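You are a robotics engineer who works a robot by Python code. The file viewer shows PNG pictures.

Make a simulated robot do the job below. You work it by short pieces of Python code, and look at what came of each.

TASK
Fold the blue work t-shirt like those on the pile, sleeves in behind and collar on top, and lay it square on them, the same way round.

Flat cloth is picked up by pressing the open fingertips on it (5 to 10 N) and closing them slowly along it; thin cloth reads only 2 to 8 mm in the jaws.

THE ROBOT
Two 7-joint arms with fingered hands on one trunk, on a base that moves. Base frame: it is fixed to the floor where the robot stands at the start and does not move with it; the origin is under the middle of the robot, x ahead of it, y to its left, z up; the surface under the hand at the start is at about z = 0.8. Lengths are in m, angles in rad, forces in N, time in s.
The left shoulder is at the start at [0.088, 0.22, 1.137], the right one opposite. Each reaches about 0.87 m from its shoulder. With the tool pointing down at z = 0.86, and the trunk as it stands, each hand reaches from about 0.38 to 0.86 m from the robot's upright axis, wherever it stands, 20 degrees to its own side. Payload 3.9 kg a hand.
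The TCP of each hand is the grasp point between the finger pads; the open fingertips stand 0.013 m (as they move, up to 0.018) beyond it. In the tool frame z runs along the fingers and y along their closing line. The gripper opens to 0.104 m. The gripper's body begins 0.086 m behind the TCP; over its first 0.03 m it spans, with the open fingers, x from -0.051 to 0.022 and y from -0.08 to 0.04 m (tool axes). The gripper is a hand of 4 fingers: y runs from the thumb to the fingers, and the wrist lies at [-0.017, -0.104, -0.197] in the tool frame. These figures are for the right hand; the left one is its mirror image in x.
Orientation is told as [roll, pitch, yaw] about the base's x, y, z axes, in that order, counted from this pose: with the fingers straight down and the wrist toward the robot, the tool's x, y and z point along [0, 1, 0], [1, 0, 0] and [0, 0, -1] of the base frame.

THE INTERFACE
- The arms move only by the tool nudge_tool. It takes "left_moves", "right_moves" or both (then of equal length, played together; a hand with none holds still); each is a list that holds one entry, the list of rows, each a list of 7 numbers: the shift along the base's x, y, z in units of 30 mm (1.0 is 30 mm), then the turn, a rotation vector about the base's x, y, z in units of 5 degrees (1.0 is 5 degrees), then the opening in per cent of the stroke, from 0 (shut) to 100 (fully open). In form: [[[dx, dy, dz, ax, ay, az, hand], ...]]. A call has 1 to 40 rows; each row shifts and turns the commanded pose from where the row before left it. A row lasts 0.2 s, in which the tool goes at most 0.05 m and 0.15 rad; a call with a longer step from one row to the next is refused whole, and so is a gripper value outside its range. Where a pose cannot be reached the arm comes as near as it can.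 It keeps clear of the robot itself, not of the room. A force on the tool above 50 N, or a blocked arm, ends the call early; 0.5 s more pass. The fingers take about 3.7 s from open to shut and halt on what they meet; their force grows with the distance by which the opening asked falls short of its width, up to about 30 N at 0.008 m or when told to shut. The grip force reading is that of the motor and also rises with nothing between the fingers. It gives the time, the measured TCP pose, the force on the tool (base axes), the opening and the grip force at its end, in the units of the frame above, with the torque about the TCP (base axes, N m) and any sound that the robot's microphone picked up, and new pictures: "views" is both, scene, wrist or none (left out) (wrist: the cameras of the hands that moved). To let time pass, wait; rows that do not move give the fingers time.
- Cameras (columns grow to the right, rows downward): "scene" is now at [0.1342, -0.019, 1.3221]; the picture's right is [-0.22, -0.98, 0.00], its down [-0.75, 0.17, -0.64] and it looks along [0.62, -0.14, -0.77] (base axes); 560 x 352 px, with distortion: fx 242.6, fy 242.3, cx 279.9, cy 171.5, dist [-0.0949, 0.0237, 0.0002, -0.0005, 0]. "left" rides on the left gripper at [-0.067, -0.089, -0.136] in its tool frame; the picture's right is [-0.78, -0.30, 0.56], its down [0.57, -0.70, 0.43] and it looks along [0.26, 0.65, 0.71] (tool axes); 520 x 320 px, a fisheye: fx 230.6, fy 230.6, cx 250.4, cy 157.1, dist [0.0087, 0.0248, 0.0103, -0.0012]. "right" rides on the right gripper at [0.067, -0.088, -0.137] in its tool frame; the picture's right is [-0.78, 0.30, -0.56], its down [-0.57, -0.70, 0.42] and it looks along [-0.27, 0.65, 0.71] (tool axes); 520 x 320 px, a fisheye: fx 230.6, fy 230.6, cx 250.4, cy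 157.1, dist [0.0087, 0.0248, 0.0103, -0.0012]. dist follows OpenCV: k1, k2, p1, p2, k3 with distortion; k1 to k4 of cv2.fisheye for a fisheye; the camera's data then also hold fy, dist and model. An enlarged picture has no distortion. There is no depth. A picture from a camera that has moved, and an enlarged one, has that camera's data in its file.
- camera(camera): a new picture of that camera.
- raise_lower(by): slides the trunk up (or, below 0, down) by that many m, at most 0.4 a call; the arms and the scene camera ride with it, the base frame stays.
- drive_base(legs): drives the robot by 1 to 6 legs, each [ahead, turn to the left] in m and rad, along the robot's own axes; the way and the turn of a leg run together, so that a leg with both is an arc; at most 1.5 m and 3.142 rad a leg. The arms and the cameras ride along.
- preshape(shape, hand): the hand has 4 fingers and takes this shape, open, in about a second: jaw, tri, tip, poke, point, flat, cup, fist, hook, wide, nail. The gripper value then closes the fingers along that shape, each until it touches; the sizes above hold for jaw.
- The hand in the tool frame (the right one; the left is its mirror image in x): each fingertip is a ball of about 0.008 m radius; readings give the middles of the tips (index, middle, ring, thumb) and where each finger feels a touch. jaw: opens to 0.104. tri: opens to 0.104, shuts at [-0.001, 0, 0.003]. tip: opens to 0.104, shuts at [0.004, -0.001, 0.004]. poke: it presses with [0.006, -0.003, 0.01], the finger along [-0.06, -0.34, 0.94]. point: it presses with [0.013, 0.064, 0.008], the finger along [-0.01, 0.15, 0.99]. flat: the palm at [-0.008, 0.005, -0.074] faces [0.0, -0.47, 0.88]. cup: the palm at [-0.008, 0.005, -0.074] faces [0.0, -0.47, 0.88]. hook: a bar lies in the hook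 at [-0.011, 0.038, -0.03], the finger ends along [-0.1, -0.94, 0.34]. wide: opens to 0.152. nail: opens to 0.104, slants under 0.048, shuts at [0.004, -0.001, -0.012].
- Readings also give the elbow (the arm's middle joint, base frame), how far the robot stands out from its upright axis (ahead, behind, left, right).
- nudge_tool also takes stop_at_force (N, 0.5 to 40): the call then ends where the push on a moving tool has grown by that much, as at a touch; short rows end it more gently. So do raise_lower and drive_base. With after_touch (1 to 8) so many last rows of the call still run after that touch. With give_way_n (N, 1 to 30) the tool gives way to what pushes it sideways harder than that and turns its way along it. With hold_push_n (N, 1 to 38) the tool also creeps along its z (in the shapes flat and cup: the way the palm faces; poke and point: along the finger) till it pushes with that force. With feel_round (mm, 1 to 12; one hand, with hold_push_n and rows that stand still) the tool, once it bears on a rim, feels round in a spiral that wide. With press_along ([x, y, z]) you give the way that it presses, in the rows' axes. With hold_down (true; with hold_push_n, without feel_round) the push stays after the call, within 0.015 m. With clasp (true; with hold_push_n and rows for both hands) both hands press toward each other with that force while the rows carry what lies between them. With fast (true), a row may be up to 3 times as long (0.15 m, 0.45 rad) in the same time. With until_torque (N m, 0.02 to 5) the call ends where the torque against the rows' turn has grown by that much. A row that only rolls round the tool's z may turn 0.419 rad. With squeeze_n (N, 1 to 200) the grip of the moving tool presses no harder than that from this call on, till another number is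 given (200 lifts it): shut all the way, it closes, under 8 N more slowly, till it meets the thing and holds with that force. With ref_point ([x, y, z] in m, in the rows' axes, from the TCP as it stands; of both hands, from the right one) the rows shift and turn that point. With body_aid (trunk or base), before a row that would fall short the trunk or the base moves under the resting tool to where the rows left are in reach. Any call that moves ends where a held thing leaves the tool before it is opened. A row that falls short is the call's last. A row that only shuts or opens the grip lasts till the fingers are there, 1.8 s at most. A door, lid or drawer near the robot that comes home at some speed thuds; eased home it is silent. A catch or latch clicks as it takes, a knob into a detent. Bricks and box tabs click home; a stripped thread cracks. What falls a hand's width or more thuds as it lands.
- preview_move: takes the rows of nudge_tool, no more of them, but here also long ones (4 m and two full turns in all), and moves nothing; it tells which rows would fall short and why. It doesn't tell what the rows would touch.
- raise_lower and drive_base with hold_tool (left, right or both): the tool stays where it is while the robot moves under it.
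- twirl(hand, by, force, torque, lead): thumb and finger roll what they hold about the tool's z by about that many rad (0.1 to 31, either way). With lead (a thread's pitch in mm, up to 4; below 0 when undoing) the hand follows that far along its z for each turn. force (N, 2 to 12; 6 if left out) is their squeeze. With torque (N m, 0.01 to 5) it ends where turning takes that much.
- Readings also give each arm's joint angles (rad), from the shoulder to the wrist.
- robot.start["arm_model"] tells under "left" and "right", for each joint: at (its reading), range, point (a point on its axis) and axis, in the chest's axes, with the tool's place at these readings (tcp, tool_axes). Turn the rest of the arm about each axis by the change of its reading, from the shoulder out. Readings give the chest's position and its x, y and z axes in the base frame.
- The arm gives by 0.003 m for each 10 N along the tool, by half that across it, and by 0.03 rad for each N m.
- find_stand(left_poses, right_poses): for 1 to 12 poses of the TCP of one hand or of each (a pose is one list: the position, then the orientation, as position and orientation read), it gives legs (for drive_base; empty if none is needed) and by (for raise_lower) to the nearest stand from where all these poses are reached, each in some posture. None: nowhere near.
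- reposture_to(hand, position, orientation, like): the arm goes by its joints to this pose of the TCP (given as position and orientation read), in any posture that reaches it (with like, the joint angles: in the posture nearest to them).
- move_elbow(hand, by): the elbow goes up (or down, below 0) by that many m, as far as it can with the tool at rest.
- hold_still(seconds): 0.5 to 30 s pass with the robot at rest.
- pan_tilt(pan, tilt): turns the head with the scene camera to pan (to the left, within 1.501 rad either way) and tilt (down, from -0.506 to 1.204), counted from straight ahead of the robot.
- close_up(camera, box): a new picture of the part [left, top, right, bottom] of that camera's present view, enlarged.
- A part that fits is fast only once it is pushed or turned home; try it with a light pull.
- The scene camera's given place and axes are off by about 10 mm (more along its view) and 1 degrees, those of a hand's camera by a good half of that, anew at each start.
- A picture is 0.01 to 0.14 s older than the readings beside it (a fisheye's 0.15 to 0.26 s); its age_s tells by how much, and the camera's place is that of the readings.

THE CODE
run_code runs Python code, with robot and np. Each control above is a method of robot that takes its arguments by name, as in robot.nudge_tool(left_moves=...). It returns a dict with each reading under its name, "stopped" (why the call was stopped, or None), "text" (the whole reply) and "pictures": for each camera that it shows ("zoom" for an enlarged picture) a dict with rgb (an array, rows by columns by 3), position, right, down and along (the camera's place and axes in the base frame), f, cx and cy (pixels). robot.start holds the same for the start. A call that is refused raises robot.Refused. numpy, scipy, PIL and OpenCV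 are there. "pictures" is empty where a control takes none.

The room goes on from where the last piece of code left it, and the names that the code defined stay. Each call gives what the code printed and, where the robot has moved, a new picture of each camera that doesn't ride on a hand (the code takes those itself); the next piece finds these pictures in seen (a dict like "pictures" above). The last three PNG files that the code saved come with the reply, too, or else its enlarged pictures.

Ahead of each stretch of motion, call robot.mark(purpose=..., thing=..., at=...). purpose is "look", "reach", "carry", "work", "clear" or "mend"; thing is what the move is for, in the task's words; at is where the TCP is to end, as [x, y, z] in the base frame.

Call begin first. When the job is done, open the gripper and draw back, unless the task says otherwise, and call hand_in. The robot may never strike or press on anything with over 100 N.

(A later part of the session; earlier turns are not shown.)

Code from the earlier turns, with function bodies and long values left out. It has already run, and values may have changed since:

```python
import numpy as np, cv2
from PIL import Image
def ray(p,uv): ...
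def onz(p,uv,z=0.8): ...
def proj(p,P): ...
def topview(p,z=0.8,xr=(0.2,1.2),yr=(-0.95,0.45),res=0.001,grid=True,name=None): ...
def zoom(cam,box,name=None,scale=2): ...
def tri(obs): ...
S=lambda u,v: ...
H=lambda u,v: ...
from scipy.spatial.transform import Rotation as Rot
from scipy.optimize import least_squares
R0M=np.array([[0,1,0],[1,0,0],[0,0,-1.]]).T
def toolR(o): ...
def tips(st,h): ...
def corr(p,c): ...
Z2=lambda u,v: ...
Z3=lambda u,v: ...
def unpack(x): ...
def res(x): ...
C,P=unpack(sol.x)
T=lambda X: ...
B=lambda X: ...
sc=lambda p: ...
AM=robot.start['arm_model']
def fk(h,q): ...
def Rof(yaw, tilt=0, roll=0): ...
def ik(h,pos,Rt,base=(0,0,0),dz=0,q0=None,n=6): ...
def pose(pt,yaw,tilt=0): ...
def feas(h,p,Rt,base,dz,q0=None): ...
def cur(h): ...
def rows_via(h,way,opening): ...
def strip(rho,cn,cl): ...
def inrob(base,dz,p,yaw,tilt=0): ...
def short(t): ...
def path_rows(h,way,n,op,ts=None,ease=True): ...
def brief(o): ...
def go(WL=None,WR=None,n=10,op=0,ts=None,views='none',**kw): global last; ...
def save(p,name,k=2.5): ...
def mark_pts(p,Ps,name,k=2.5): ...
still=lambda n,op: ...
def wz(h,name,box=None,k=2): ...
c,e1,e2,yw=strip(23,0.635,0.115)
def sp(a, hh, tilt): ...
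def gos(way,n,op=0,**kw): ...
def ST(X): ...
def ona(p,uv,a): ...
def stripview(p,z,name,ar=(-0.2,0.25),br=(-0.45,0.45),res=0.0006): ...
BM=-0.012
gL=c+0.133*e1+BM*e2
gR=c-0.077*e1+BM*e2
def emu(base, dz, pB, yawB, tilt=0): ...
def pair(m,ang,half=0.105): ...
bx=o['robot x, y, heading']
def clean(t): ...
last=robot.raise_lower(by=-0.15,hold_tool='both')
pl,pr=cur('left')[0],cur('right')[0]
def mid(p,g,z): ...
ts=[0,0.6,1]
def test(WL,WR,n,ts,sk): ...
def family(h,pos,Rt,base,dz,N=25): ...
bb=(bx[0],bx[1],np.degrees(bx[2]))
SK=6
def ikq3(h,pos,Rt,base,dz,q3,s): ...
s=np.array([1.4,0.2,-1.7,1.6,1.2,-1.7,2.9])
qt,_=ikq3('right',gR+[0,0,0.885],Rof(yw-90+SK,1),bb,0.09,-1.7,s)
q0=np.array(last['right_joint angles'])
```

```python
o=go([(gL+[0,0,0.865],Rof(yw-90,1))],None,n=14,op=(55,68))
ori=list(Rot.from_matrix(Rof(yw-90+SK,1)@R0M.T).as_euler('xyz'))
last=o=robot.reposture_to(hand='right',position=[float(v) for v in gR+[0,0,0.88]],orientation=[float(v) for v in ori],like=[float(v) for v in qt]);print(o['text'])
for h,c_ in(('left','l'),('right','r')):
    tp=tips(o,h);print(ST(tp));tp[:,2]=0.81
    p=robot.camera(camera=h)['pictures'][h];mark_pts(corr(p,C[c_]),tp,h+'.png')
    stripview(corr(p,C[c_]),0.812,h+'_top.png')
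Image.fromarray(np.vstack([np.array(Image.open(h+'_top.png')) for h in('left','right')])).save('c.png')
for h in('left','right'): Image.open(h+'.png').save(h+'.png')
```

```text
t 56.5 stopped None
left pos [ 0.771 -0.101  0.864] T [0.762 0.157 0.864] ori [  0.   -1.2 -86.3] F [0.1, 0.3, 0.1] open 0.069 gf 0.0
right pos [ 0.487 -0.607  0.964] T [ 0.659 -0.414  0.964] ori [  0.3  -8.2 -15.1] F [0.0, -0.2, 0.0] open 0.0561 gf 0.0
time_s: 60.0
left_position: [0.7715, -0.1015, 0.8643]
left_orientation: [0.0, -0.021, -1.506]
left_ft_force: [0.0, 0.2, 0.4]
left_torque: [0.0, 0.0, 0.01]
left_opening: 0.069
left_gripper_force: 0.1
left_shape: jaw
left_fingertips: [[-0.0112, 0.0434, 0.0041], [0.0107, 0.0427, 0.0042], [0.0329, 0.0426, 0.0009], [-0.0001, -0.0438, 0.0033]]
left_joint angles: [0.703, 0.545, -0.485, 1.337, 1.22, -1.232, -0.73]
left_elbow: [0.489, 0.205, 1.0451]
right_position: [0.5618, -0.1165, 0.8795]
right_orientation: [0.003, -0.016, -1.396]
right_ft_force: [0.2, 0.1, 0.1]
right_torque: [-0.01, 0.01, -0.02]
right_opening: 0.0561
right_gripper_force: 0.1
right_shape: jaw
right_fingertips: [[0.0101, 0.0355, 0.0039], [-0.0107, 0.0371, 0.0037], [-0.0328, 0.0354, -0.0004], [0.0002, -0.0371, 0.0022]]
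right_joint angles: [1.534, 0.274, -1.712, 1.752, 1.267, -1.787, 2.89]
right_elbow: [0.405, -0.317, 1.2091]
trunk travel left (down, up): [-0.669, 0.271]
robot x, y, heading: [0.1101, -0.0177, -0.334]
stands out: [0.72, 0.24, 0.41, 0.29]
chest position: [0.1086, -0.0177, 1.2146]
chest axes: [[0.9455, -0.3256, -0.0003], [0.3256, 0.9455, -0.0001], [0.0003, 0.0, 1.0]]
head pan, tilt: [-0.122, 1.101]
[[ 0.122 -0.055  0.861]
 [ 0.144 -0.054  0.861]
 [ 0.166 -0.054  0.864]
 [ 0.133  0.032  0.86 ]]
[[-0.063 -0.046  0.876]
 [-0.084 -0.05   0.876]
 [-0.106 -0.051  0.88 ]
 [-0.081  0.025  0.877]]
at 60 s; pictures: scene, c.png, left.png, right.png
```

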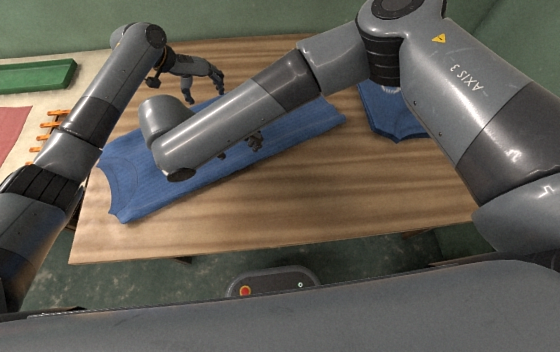

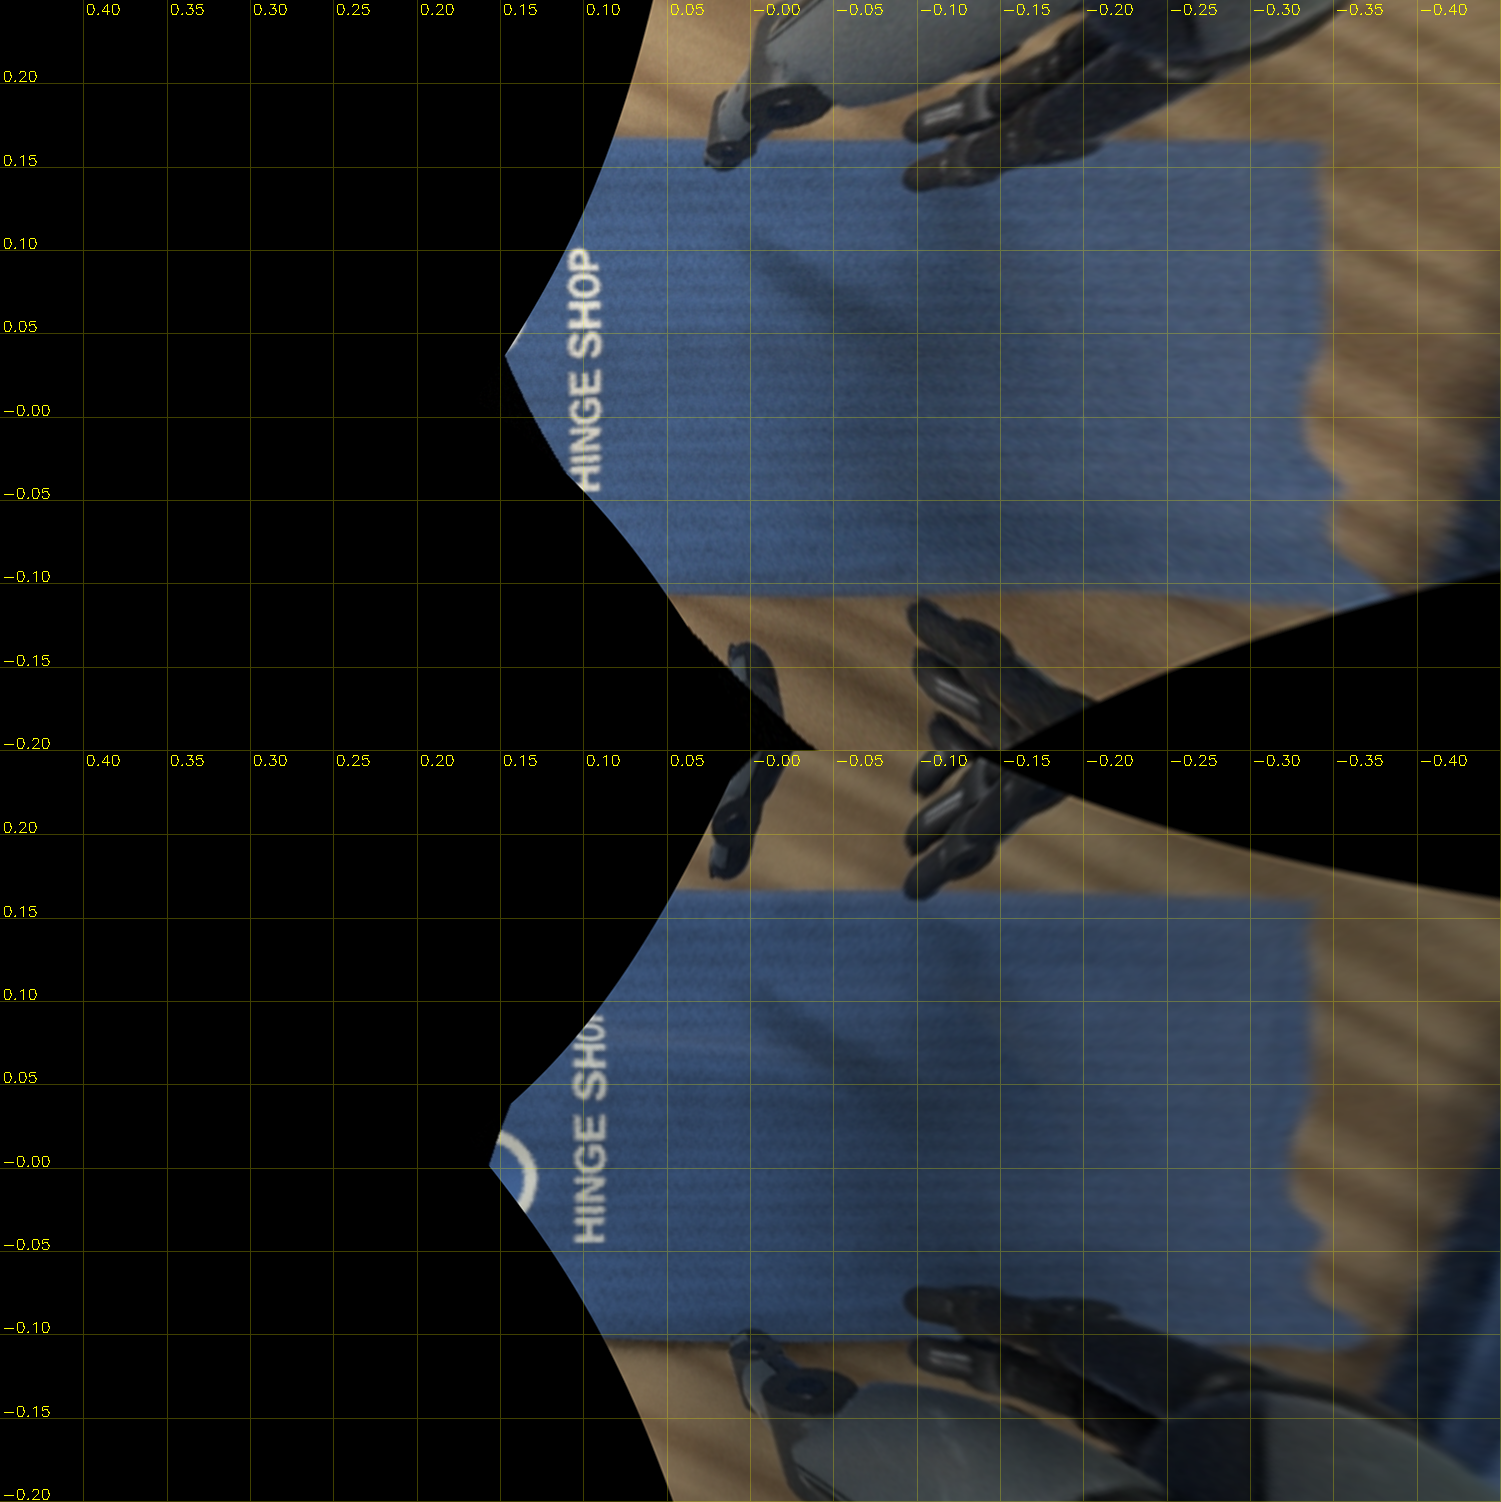

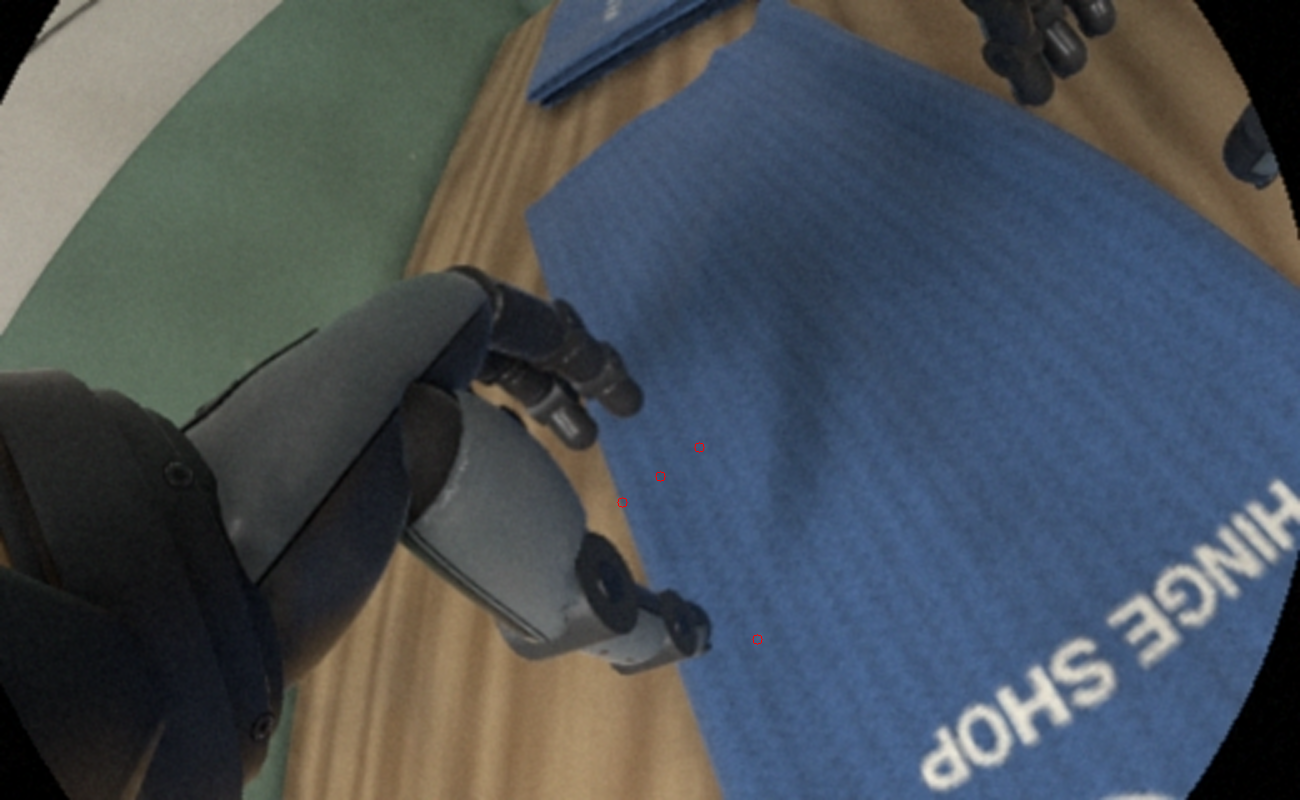

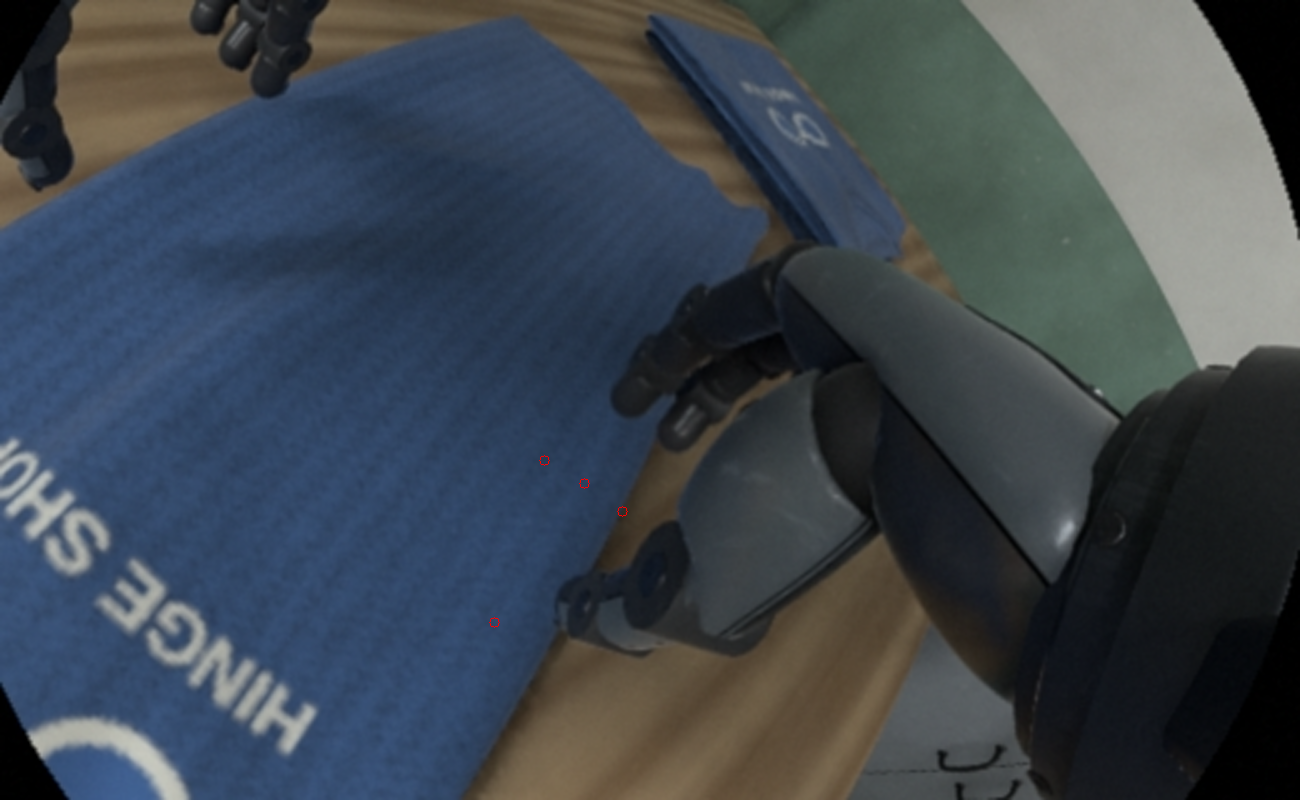

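```python
gR=c-0.072*e1+BM*e2
WL=[(gL+[0,0,0.822],Rof(yw-90,1))];WR=[(gR+[0,0,0.826],Rof(yw-90+SK,1))]
pv=robot.preview_move(left_moves=path_rows('left',WL,6,68),right_moves=path_rows('right',WR,6,68))['text'];print(pv)
if pv.startswith('every'):
    o=go(WL,WR,n=6,op=68,stop_at_force=5)
    last=o=robot.nudge_tool(left_moves=still(5,68),right_moves=still(5,68),hold_push_n=8,views='both');print(o['text'])
    save(o['pictures']['left'],'left.png');save(o['pictures']['right'],'right.png')
```

```text
every row is in reach
left fingertips at the last pose, as now bent (base frame): [[0.762, -0.146, 0.818], [0.784, -0.144, 0.818], [0.806, -0.143, 0.821], [0.767, -0.058, 0.818]]
right fingertips at the last pose, as now bent (base frame): [[0.582, -0.15, 0.823], [0.562, -0.153, 0.823], [0.54, -0.157, 0.827], [0.56, -0.08, 0.823]]
t 62.6 stopped None
left pos [ 0.77  -0.101  0.822] T [0.761 0.157 0.822] ori [  0.1  -0.8 -86.3] F [-0.2, 0.5, 0.4] open 0.069 gf 0.1
right pos [ 0.567 -0.117  0.826] T [0.574 0.075 0.826] ori [ -0.1  -1.1 -80.2] F [0.3, 0.2, 0.4] open 0.0703 gf 0.1
time_s: 64.2
left_position: [0.7706, -0.1023, 0.8121]
left_orientation: [0.007, -0.01, -1.506]
left_ft_force: [-0.3, 0.3, 6.5]
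left_mean force: [0.03, 0.54, 2.95]
left_torque: [0.17, 0.04, -0.03]
left_opening: 0.069
left_gripper_force: 0.0
left_shape: jaw
left_fingertips: [[-0.0112, 0.0434, 0.0041], [0.0107, 0.0427, 0.0042], [0.0329, 0.0426, 0.0009], [-0.0001, -0.0438, 0.0033]]
left_joint angles: [0.691, 0.489, -0.524, 1.211, 1.201, -1.148, -0.817]
left_elbow: [0.4829, 0.1921, 1.036]
right_position: [0.5664, -0.1163, 0.8185]
right_orientation: [0.0, -0.018, -1.4]
right_ft_force: [1.1, 0.0, 6.5]
right_mean force: [0.73, -0.11, 3.63]
right_torque: [0.12, 0.09, 0.0]
right_opening: 0.0703
right_gripper_force: 0.0
right_shape: jaw
right_fingertips: [[0.0107, 0.0434, 0.0037], [-0.0116, 0.0434, 0.0041], [-0.0332, 0.044, 0.0007], [-0.0009, -0.0444, 0.003]]
right_joint angles: [1.44, 0.183, -1.798, 1.6, 1.185, -1.709, 2.871]
right_elbow: [0.4031, -0.2999, 1.172]
left joints allow a turn about the tool's z of: [0.524, -0.349]
right joints allow a turn about the tool's z of: [0.349, -4.712]
trunk travel left (down, up): [-0.669, 0.271]
robot x, y, heading: [0.1101, -0.0177, -0.334]
stands out: [0.72, 0.24, 0.4, 0.29]
chest position: [0.1069, -0.0174, 1.2149]
chest axes: [[0.9456, -0.3254, 0.0012], [0.3254, 0.9456, 0.0001], [-0.0012, 0.0003, 1.0]]
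head pan, tilt: [-0.122, 1.1]
at 64 s; pictures: scene, left.png, right.png
```

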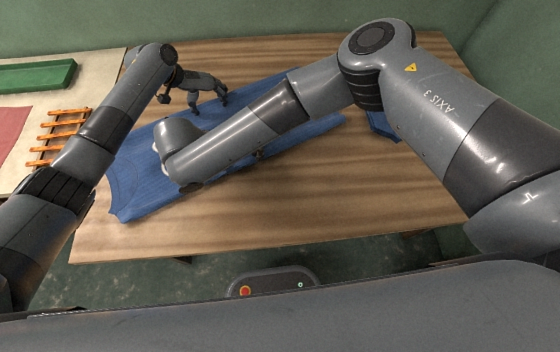

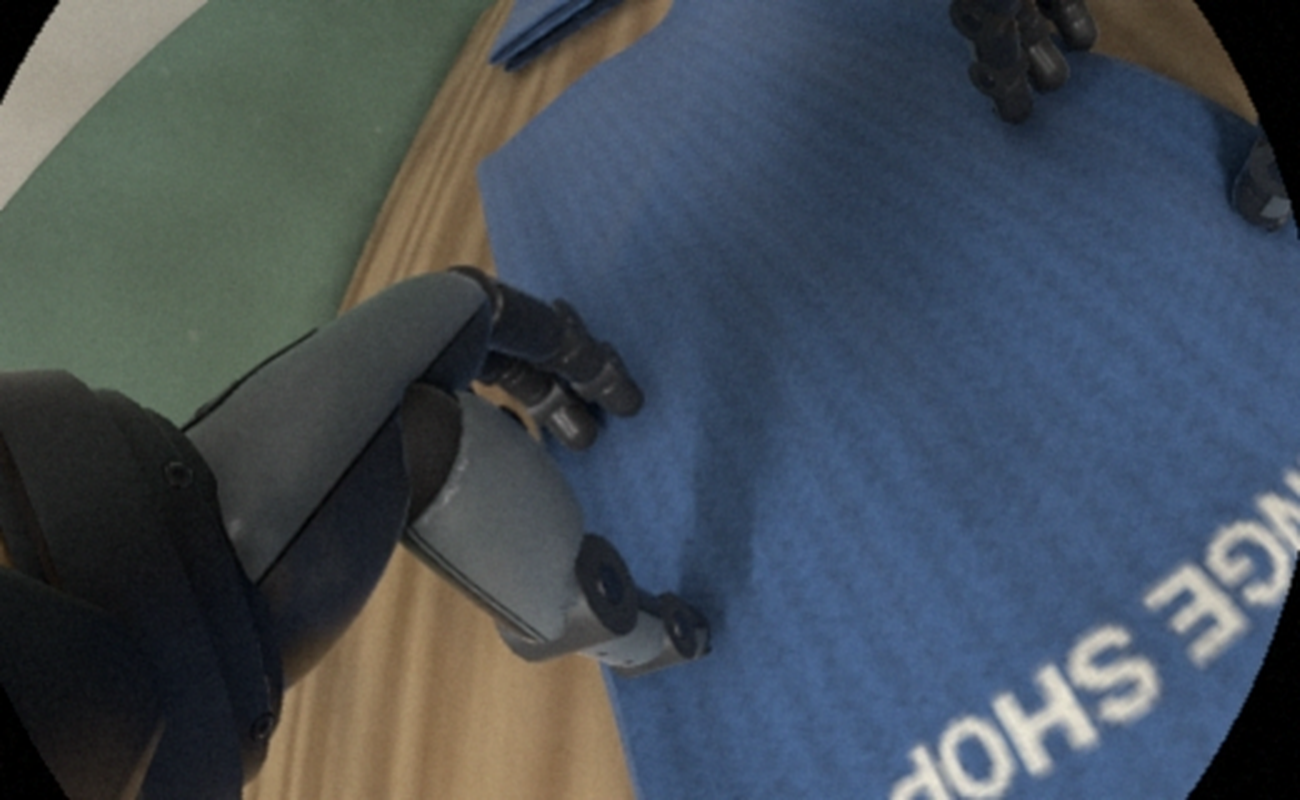

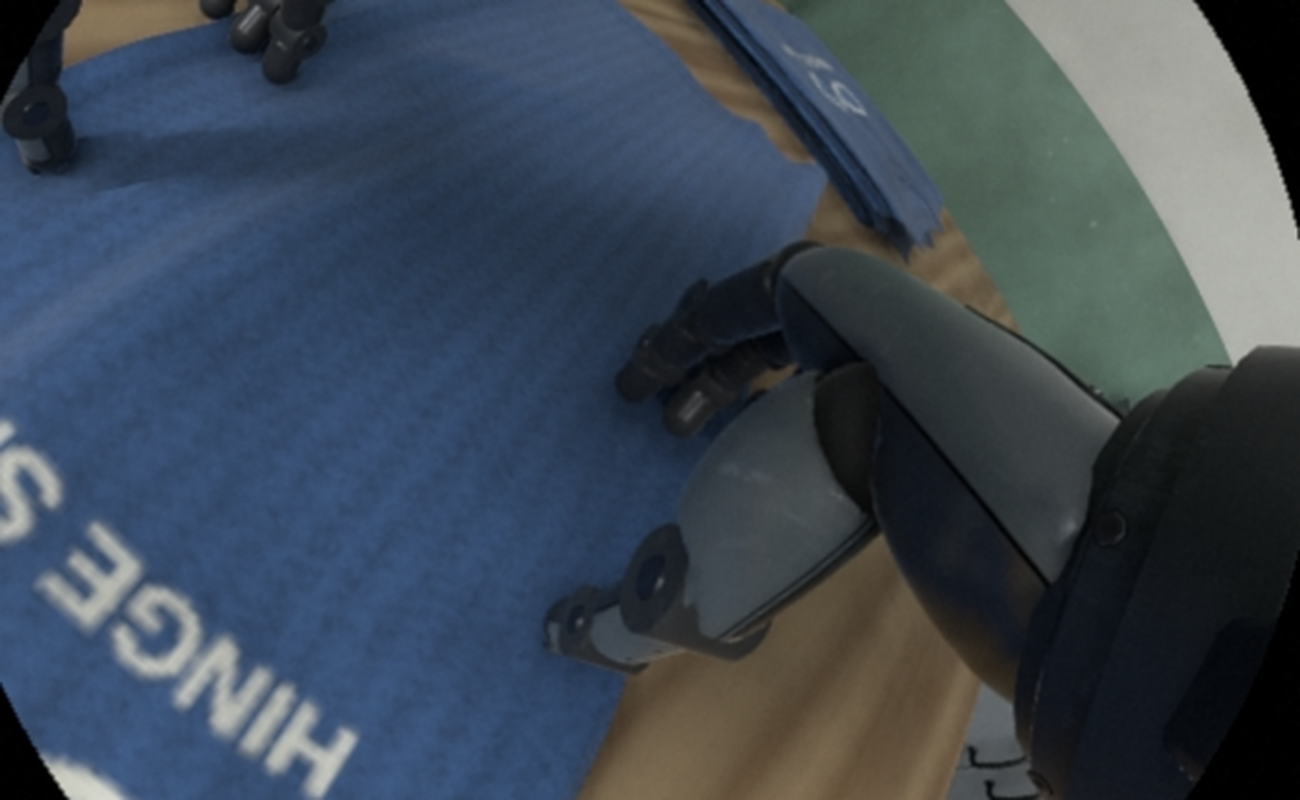

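```python
robot.mark(purpose='work',thing='blue work t-shirt: pinch the middle fold',at=[float(v) for v in gL+[0,0,0.812]])
rl=[[[0,0,0,0,0,0,float(v)] for v in np.r_[np.linspace(63,0,12),0]]]
last=o=robot.nudge_tool(left_moves=rl,right_moves=rl,hold_push_n=8,views='both');print(o['text'])
save(o['pictures']['left'],'left.png');save(o['pictures']['right'],'right.png');zoom('scene',[90,50,360,230],'a.png',3)
```

```text
time_s: 70.1
left_position: [0.7702, -0.1025, 0.812]
left_orientation: [-0.002, -0.021, -1.506]
left_ft_force: [-0.9, 0.5, 8.9]
left_mean force: [-0.2, -0.31, 7.83]
left_torque: [-0.11, 0.08, -0.03]
left_opening: 0.0089
left_gripper_force: 29.9
left_shape: jaw
left_fingertips: [[-0.008, 0.0117, 0.0039], [0.0105, 0.0131, 0.0028], [0.0299, 0.0069, 0.001], [-0.001, -0.0055, -0.0003]]
left_joint angles: [0.693, 0.485, -0.517, 1.201, 1.213, -1.148, -0.827]
left_elbow: [0.483, 0.1908, 1.0359]
right_position: [0.5659, -0.1159, 0.8172]
right_orientation: [0.0, -0.023, -1.4]
right_ft_force: [0.8, 0.1, 8.3]
right_mean force: [0.49, -0.47, 7.58]
right_torque: [-0.07, 0.02, 0.01]
right_opening: 0.0109
right_gripper_force: 30.0
right_shape: jaw
right_fingertips: [[0.0077, 0.0134, 0.0038], [-0.0113, 0.0132, 0.0027], [-0.0291, 0.012, 0.0009], [0.0002, -0.0044, 0.0001]]
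right_joint angles: [1.435, 0.176, -1.799, 1.593, 1.18, -1.712, 2.871]
right_elbow: [0.4029, -0.299, 1.1701]
left joints allow a turn about the tool's z of: [0.524, -0.349]
right joints allow a turn about the tool's z of: [0.349, -4.712]
trunk travel left (down, up): [-0.669, 0.271]
robot x, y, heading: [0.1101, -0.0177, -0.334]
stands out: [0.71, 0.24, 0.4, 0.29]
chest position: [0.1063, -0.0173, 1.2147]
chest axes: [[0.9456, -0.3253, 0.0019], [0.3253, 0.9456, 0.0001], [-0.0019, 0.0005, 1.0]]
head pan, tilt: [-0.122, 1.1]
at 71 s; pictures: scene, left.png, right.png, a.png
```

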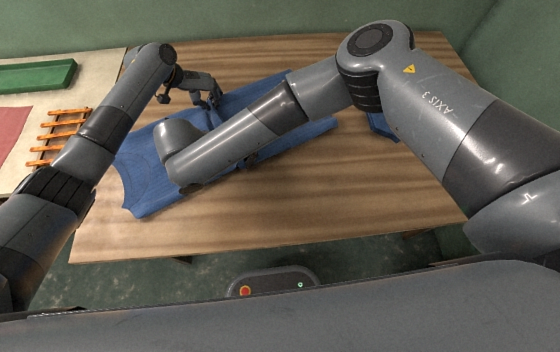

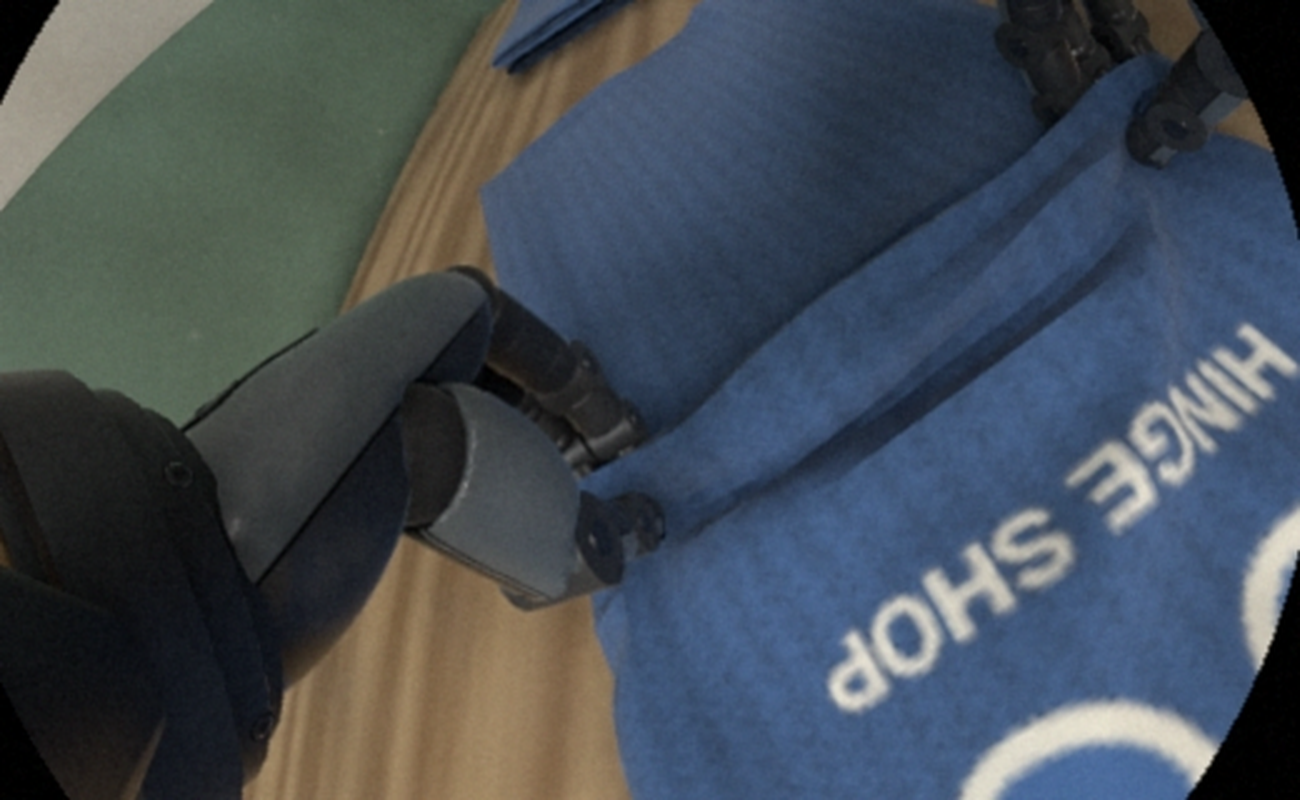

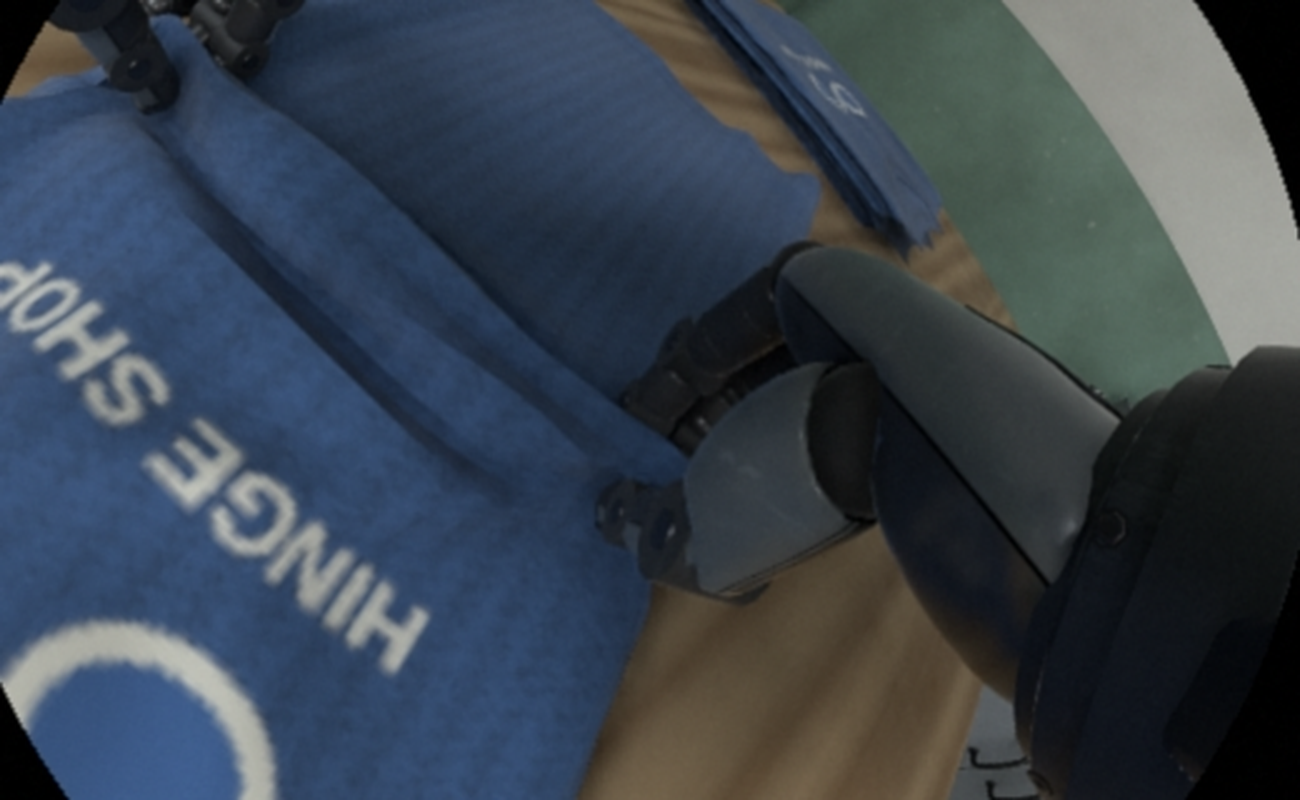

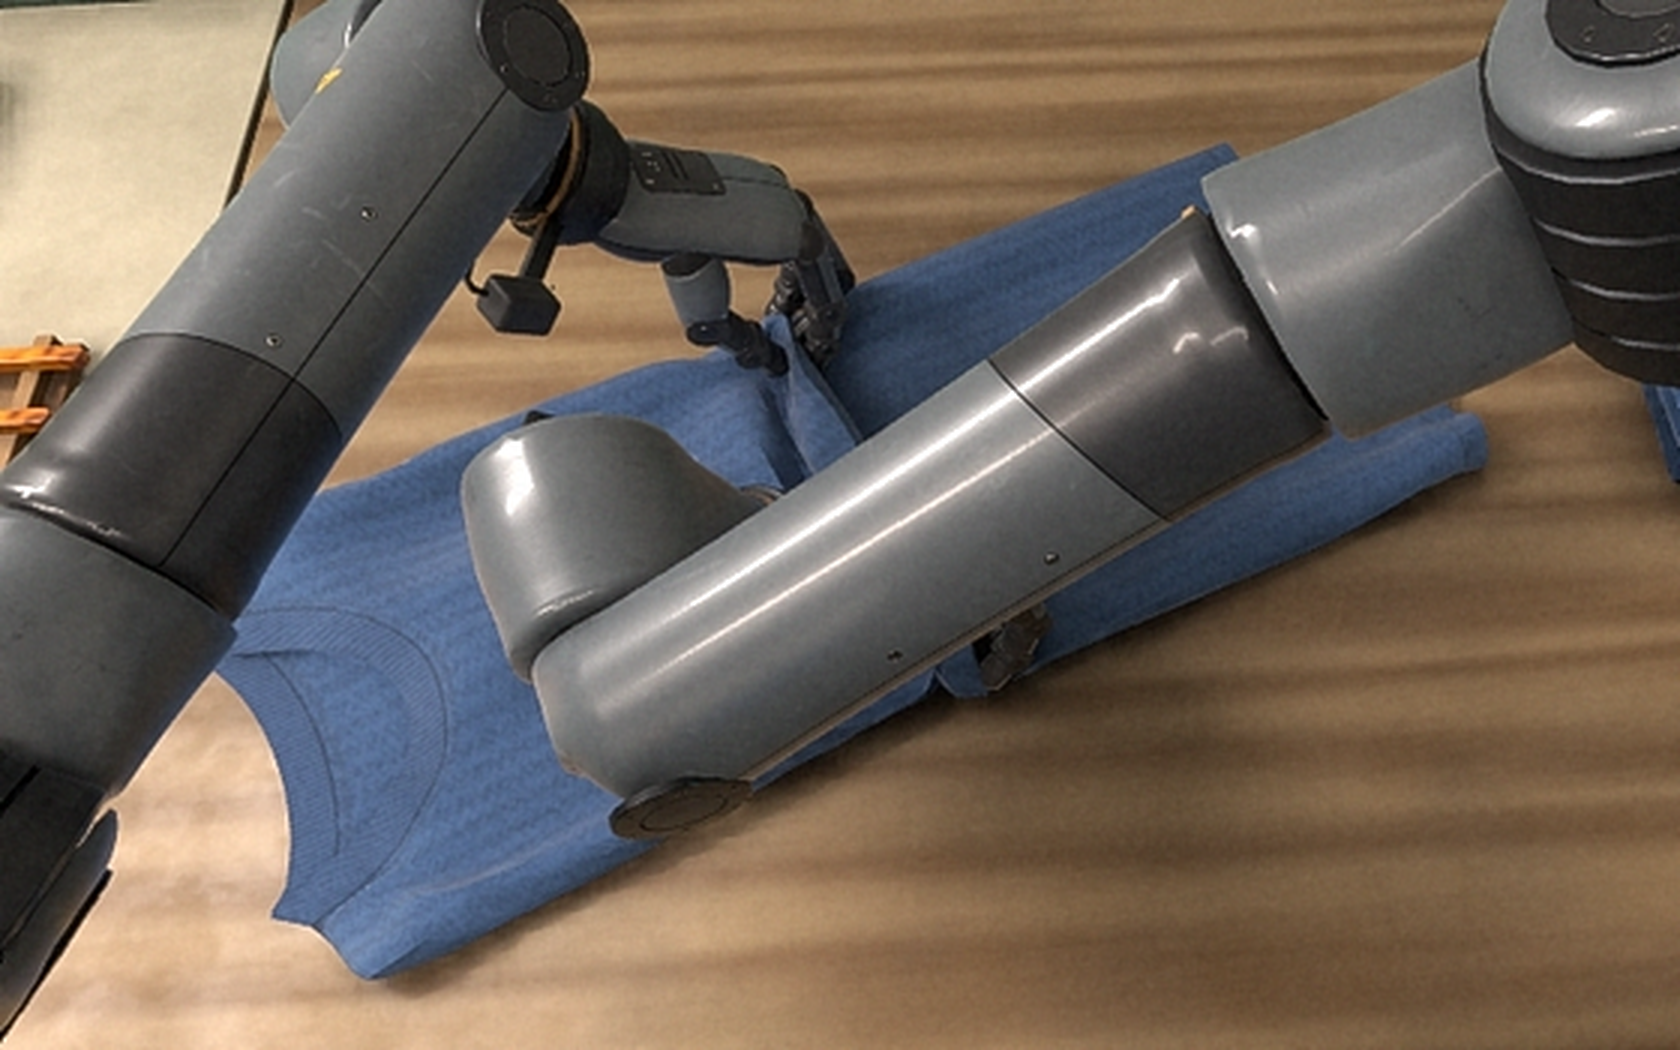

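```python
gm=(gL+gR)/2;HALF=0.105
def pp(m,ang,tilt=0,sk=SK,half=None):
    a,b=pair(np.array(m,float),ang,half or HALF)
    return (a+[0,0,-0.0025],Rof(ang,tilt)),(b+[0,0,0.0025],Rof(ang+sk,tilt))
def gop(way,n,op=0,ts=None,run=True,**kw):
    W=[pp(*w) for w in way];WL=[w[0] for w in W];WR=[w[1] for w in W]
    if ts is None:
        Ps=np.array([(cur('left')[0]+cur('right')[0])/2]+[w[0] for w in way],float);d=np.r_[0,np.cumsum(np.linalg.norm(np.diff(Ps,axis=0),axis=1)+1e-4)];ts=d/d[-1]
    pv=robot.preview_move(left_moves=path_rows('left',WL,n,op,ts),right_moves=path_rows('right',WR,n,op,ts))['text']
    if not pv.startswith('every') or not run: print(clean(pv));return None
    return go(WL,WR,n=n,op=op,ts=ts,**kw)
robot.mark(purpose='work',thing='blue work t-shirt: lift by the middle to fold it in half',at=[float(v) for v in gL+[0,0,1.19]])
gop([(gm+[0,0,0.86],yw-90,1,SK,0.1035),(gm+[0,0,1.19],yw-90,1)],22,run=False)
o=gop([(gm+[0,0,0.86],yw-90,1,SK,0.1035),(gm+[0,0,1.03],yw-90,1)],13,views='both')
if o: save(o['pictures']['left'],'left.png');save(o['pictures']['right'],'right.png');zoom('scene',[90,30,390,230],'a.png',3)
```

```text
every row is in reach
t 73.7 stopped None
left pos [ 0.774 -0.101  1.021] T [0.765 0.158 1.021] ori [  0.   -0.5 -86. ] F [-0.9, 0.3, -0.7] open 0.0026 gf 30.5
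right pos [ 0.565 -0.117  1.028] T [0.572 0.075 1.028] ori [ -0.4  -0.7 -80.1] F [0.7, -0.2, -0.8] open 0.0053 gf 30.2
at 74 s; pictures: scene, left.png, right.png, a.png
```

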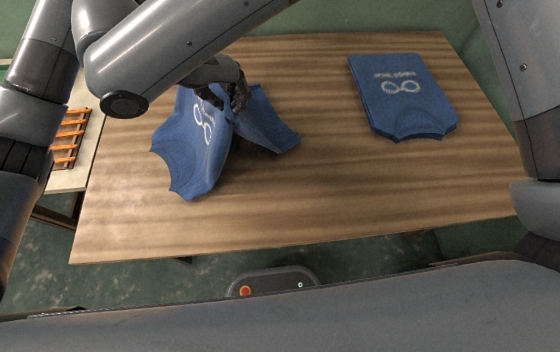

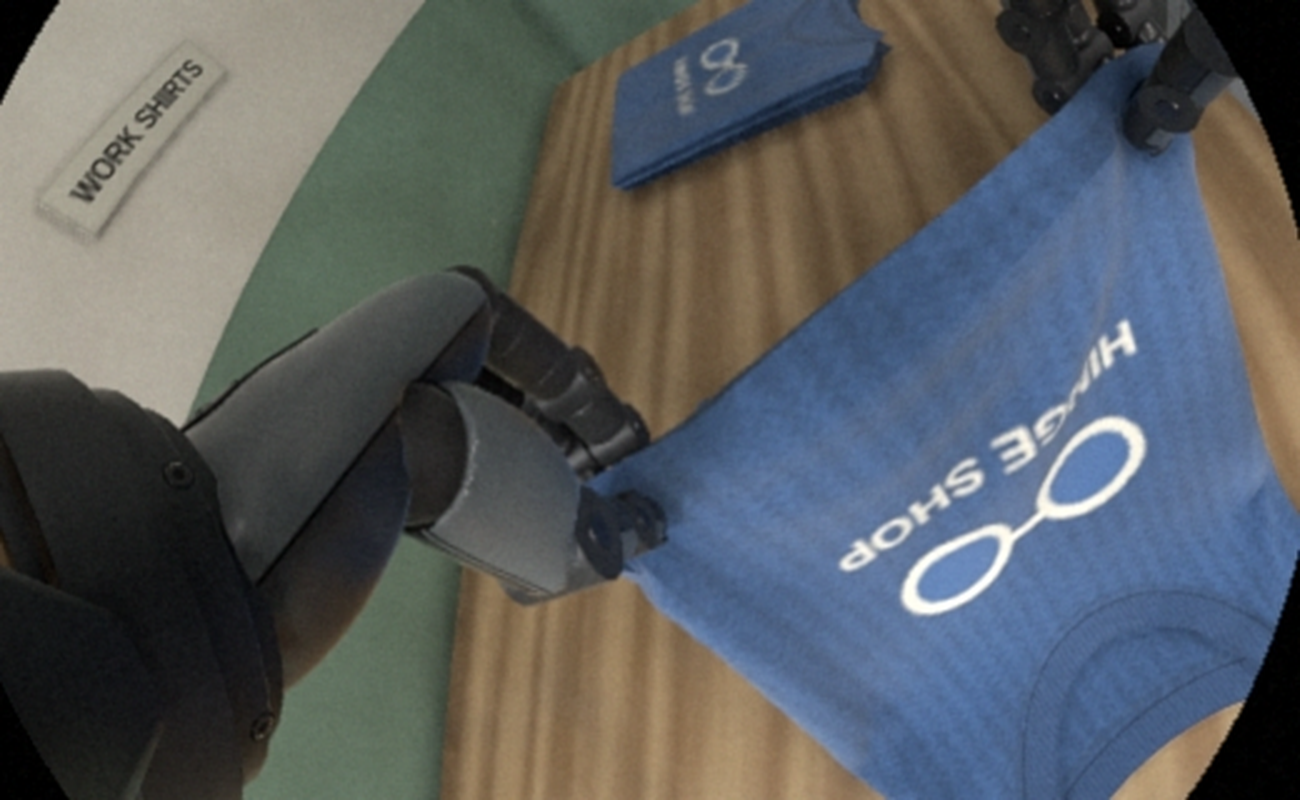

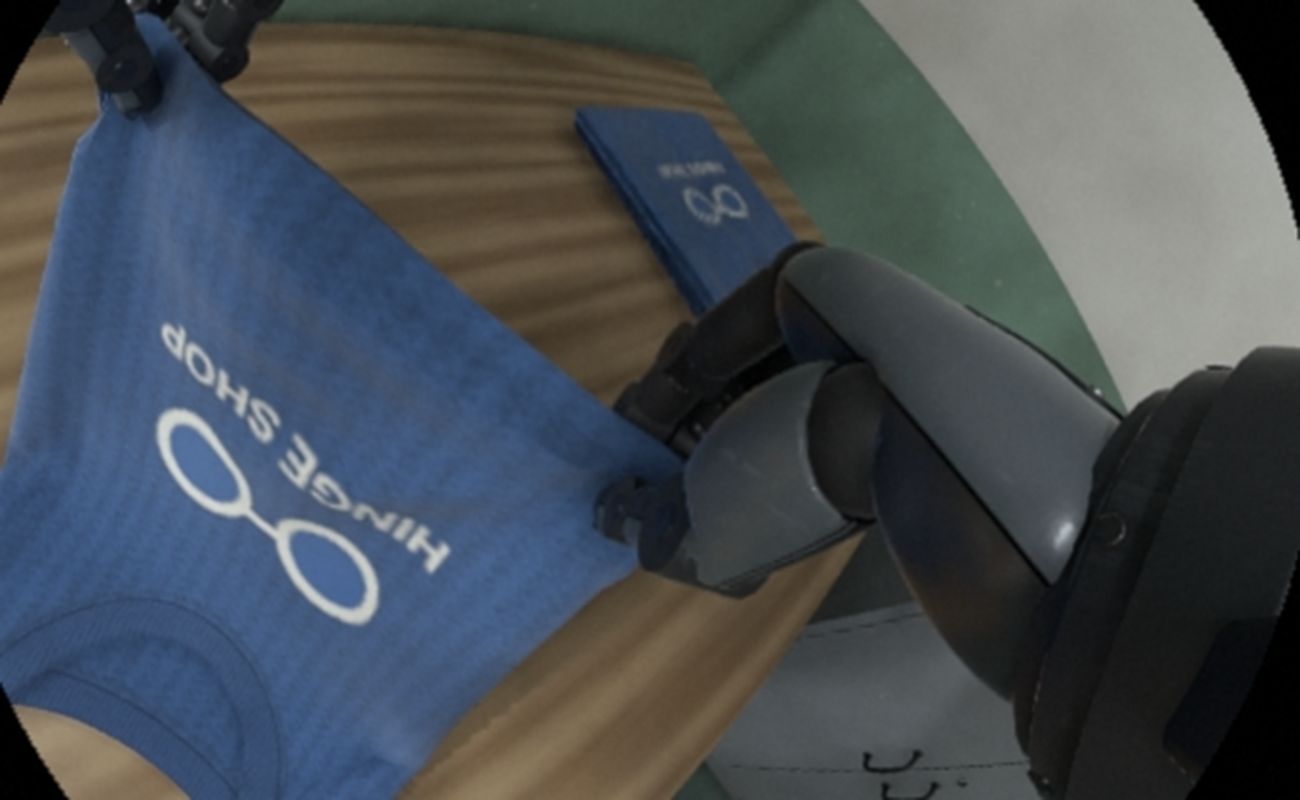

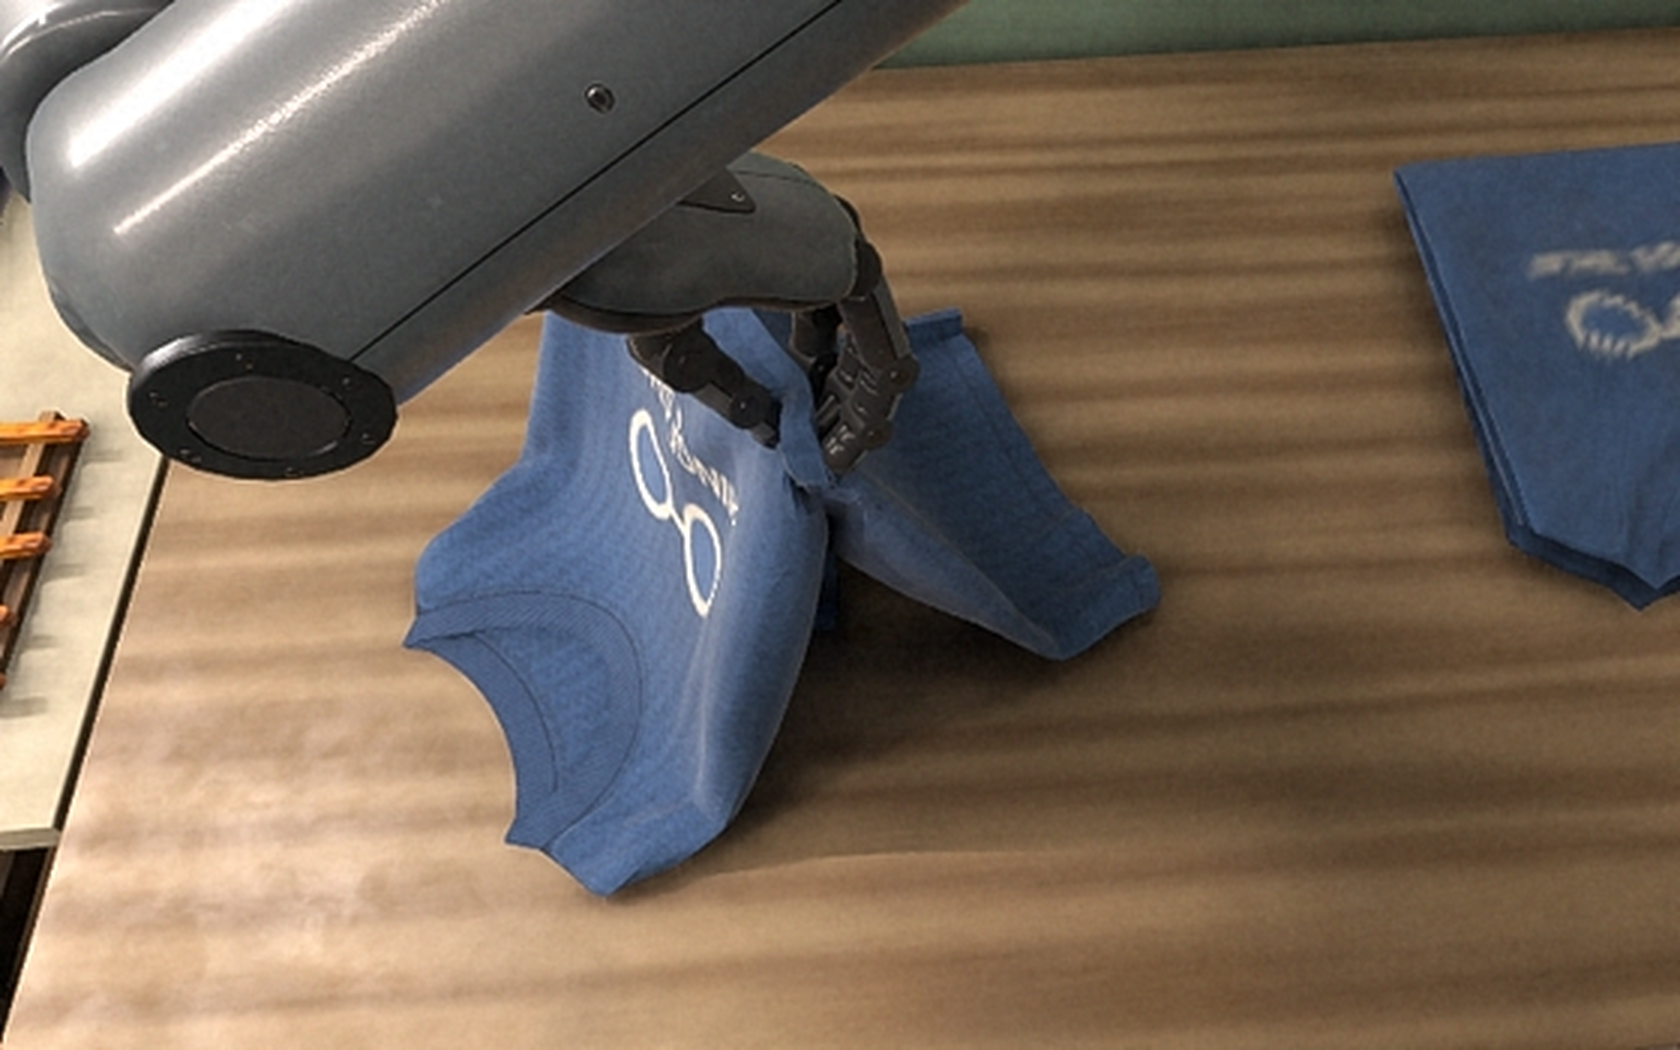

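```python
o=gop([(gm+[0,0,1.2],yw-90,1,SK,0.1045)],11,views='both')
if o:
    print(o['right_joint angles'],o['left_joint angles'])
    save(o['pictures']['left'],'left.png');save(o['pictures']['right'],'right.png');zoom('scene',[110,0,350,200],'a.png',3)
```

```text
t 76.7 stopped None
left pos [ 0.773 -0.102  1.197] T [0.763 0.156 1.197] ori [ -0.2  -1.  -85.9] F [0.0, 0.4, -1.0] open 0.0026 gf 30.1
right pos [ 0.566 -0.116  1.202] T [0.572 0.076 1.202] ori [  0.1  -0.9 -79.9] F [0.3, 0.0, -0.8] open 0.0053 gf 30.3
[2.463, 0.511, -1.731, 1.733, 2.086, -1.745, 2.51] [1.208, 0.668, -0.311, 1.367, 1.412, -1.714, -0.405]
at 78 s; pictures: scene, left.png, right.png, a.png
```

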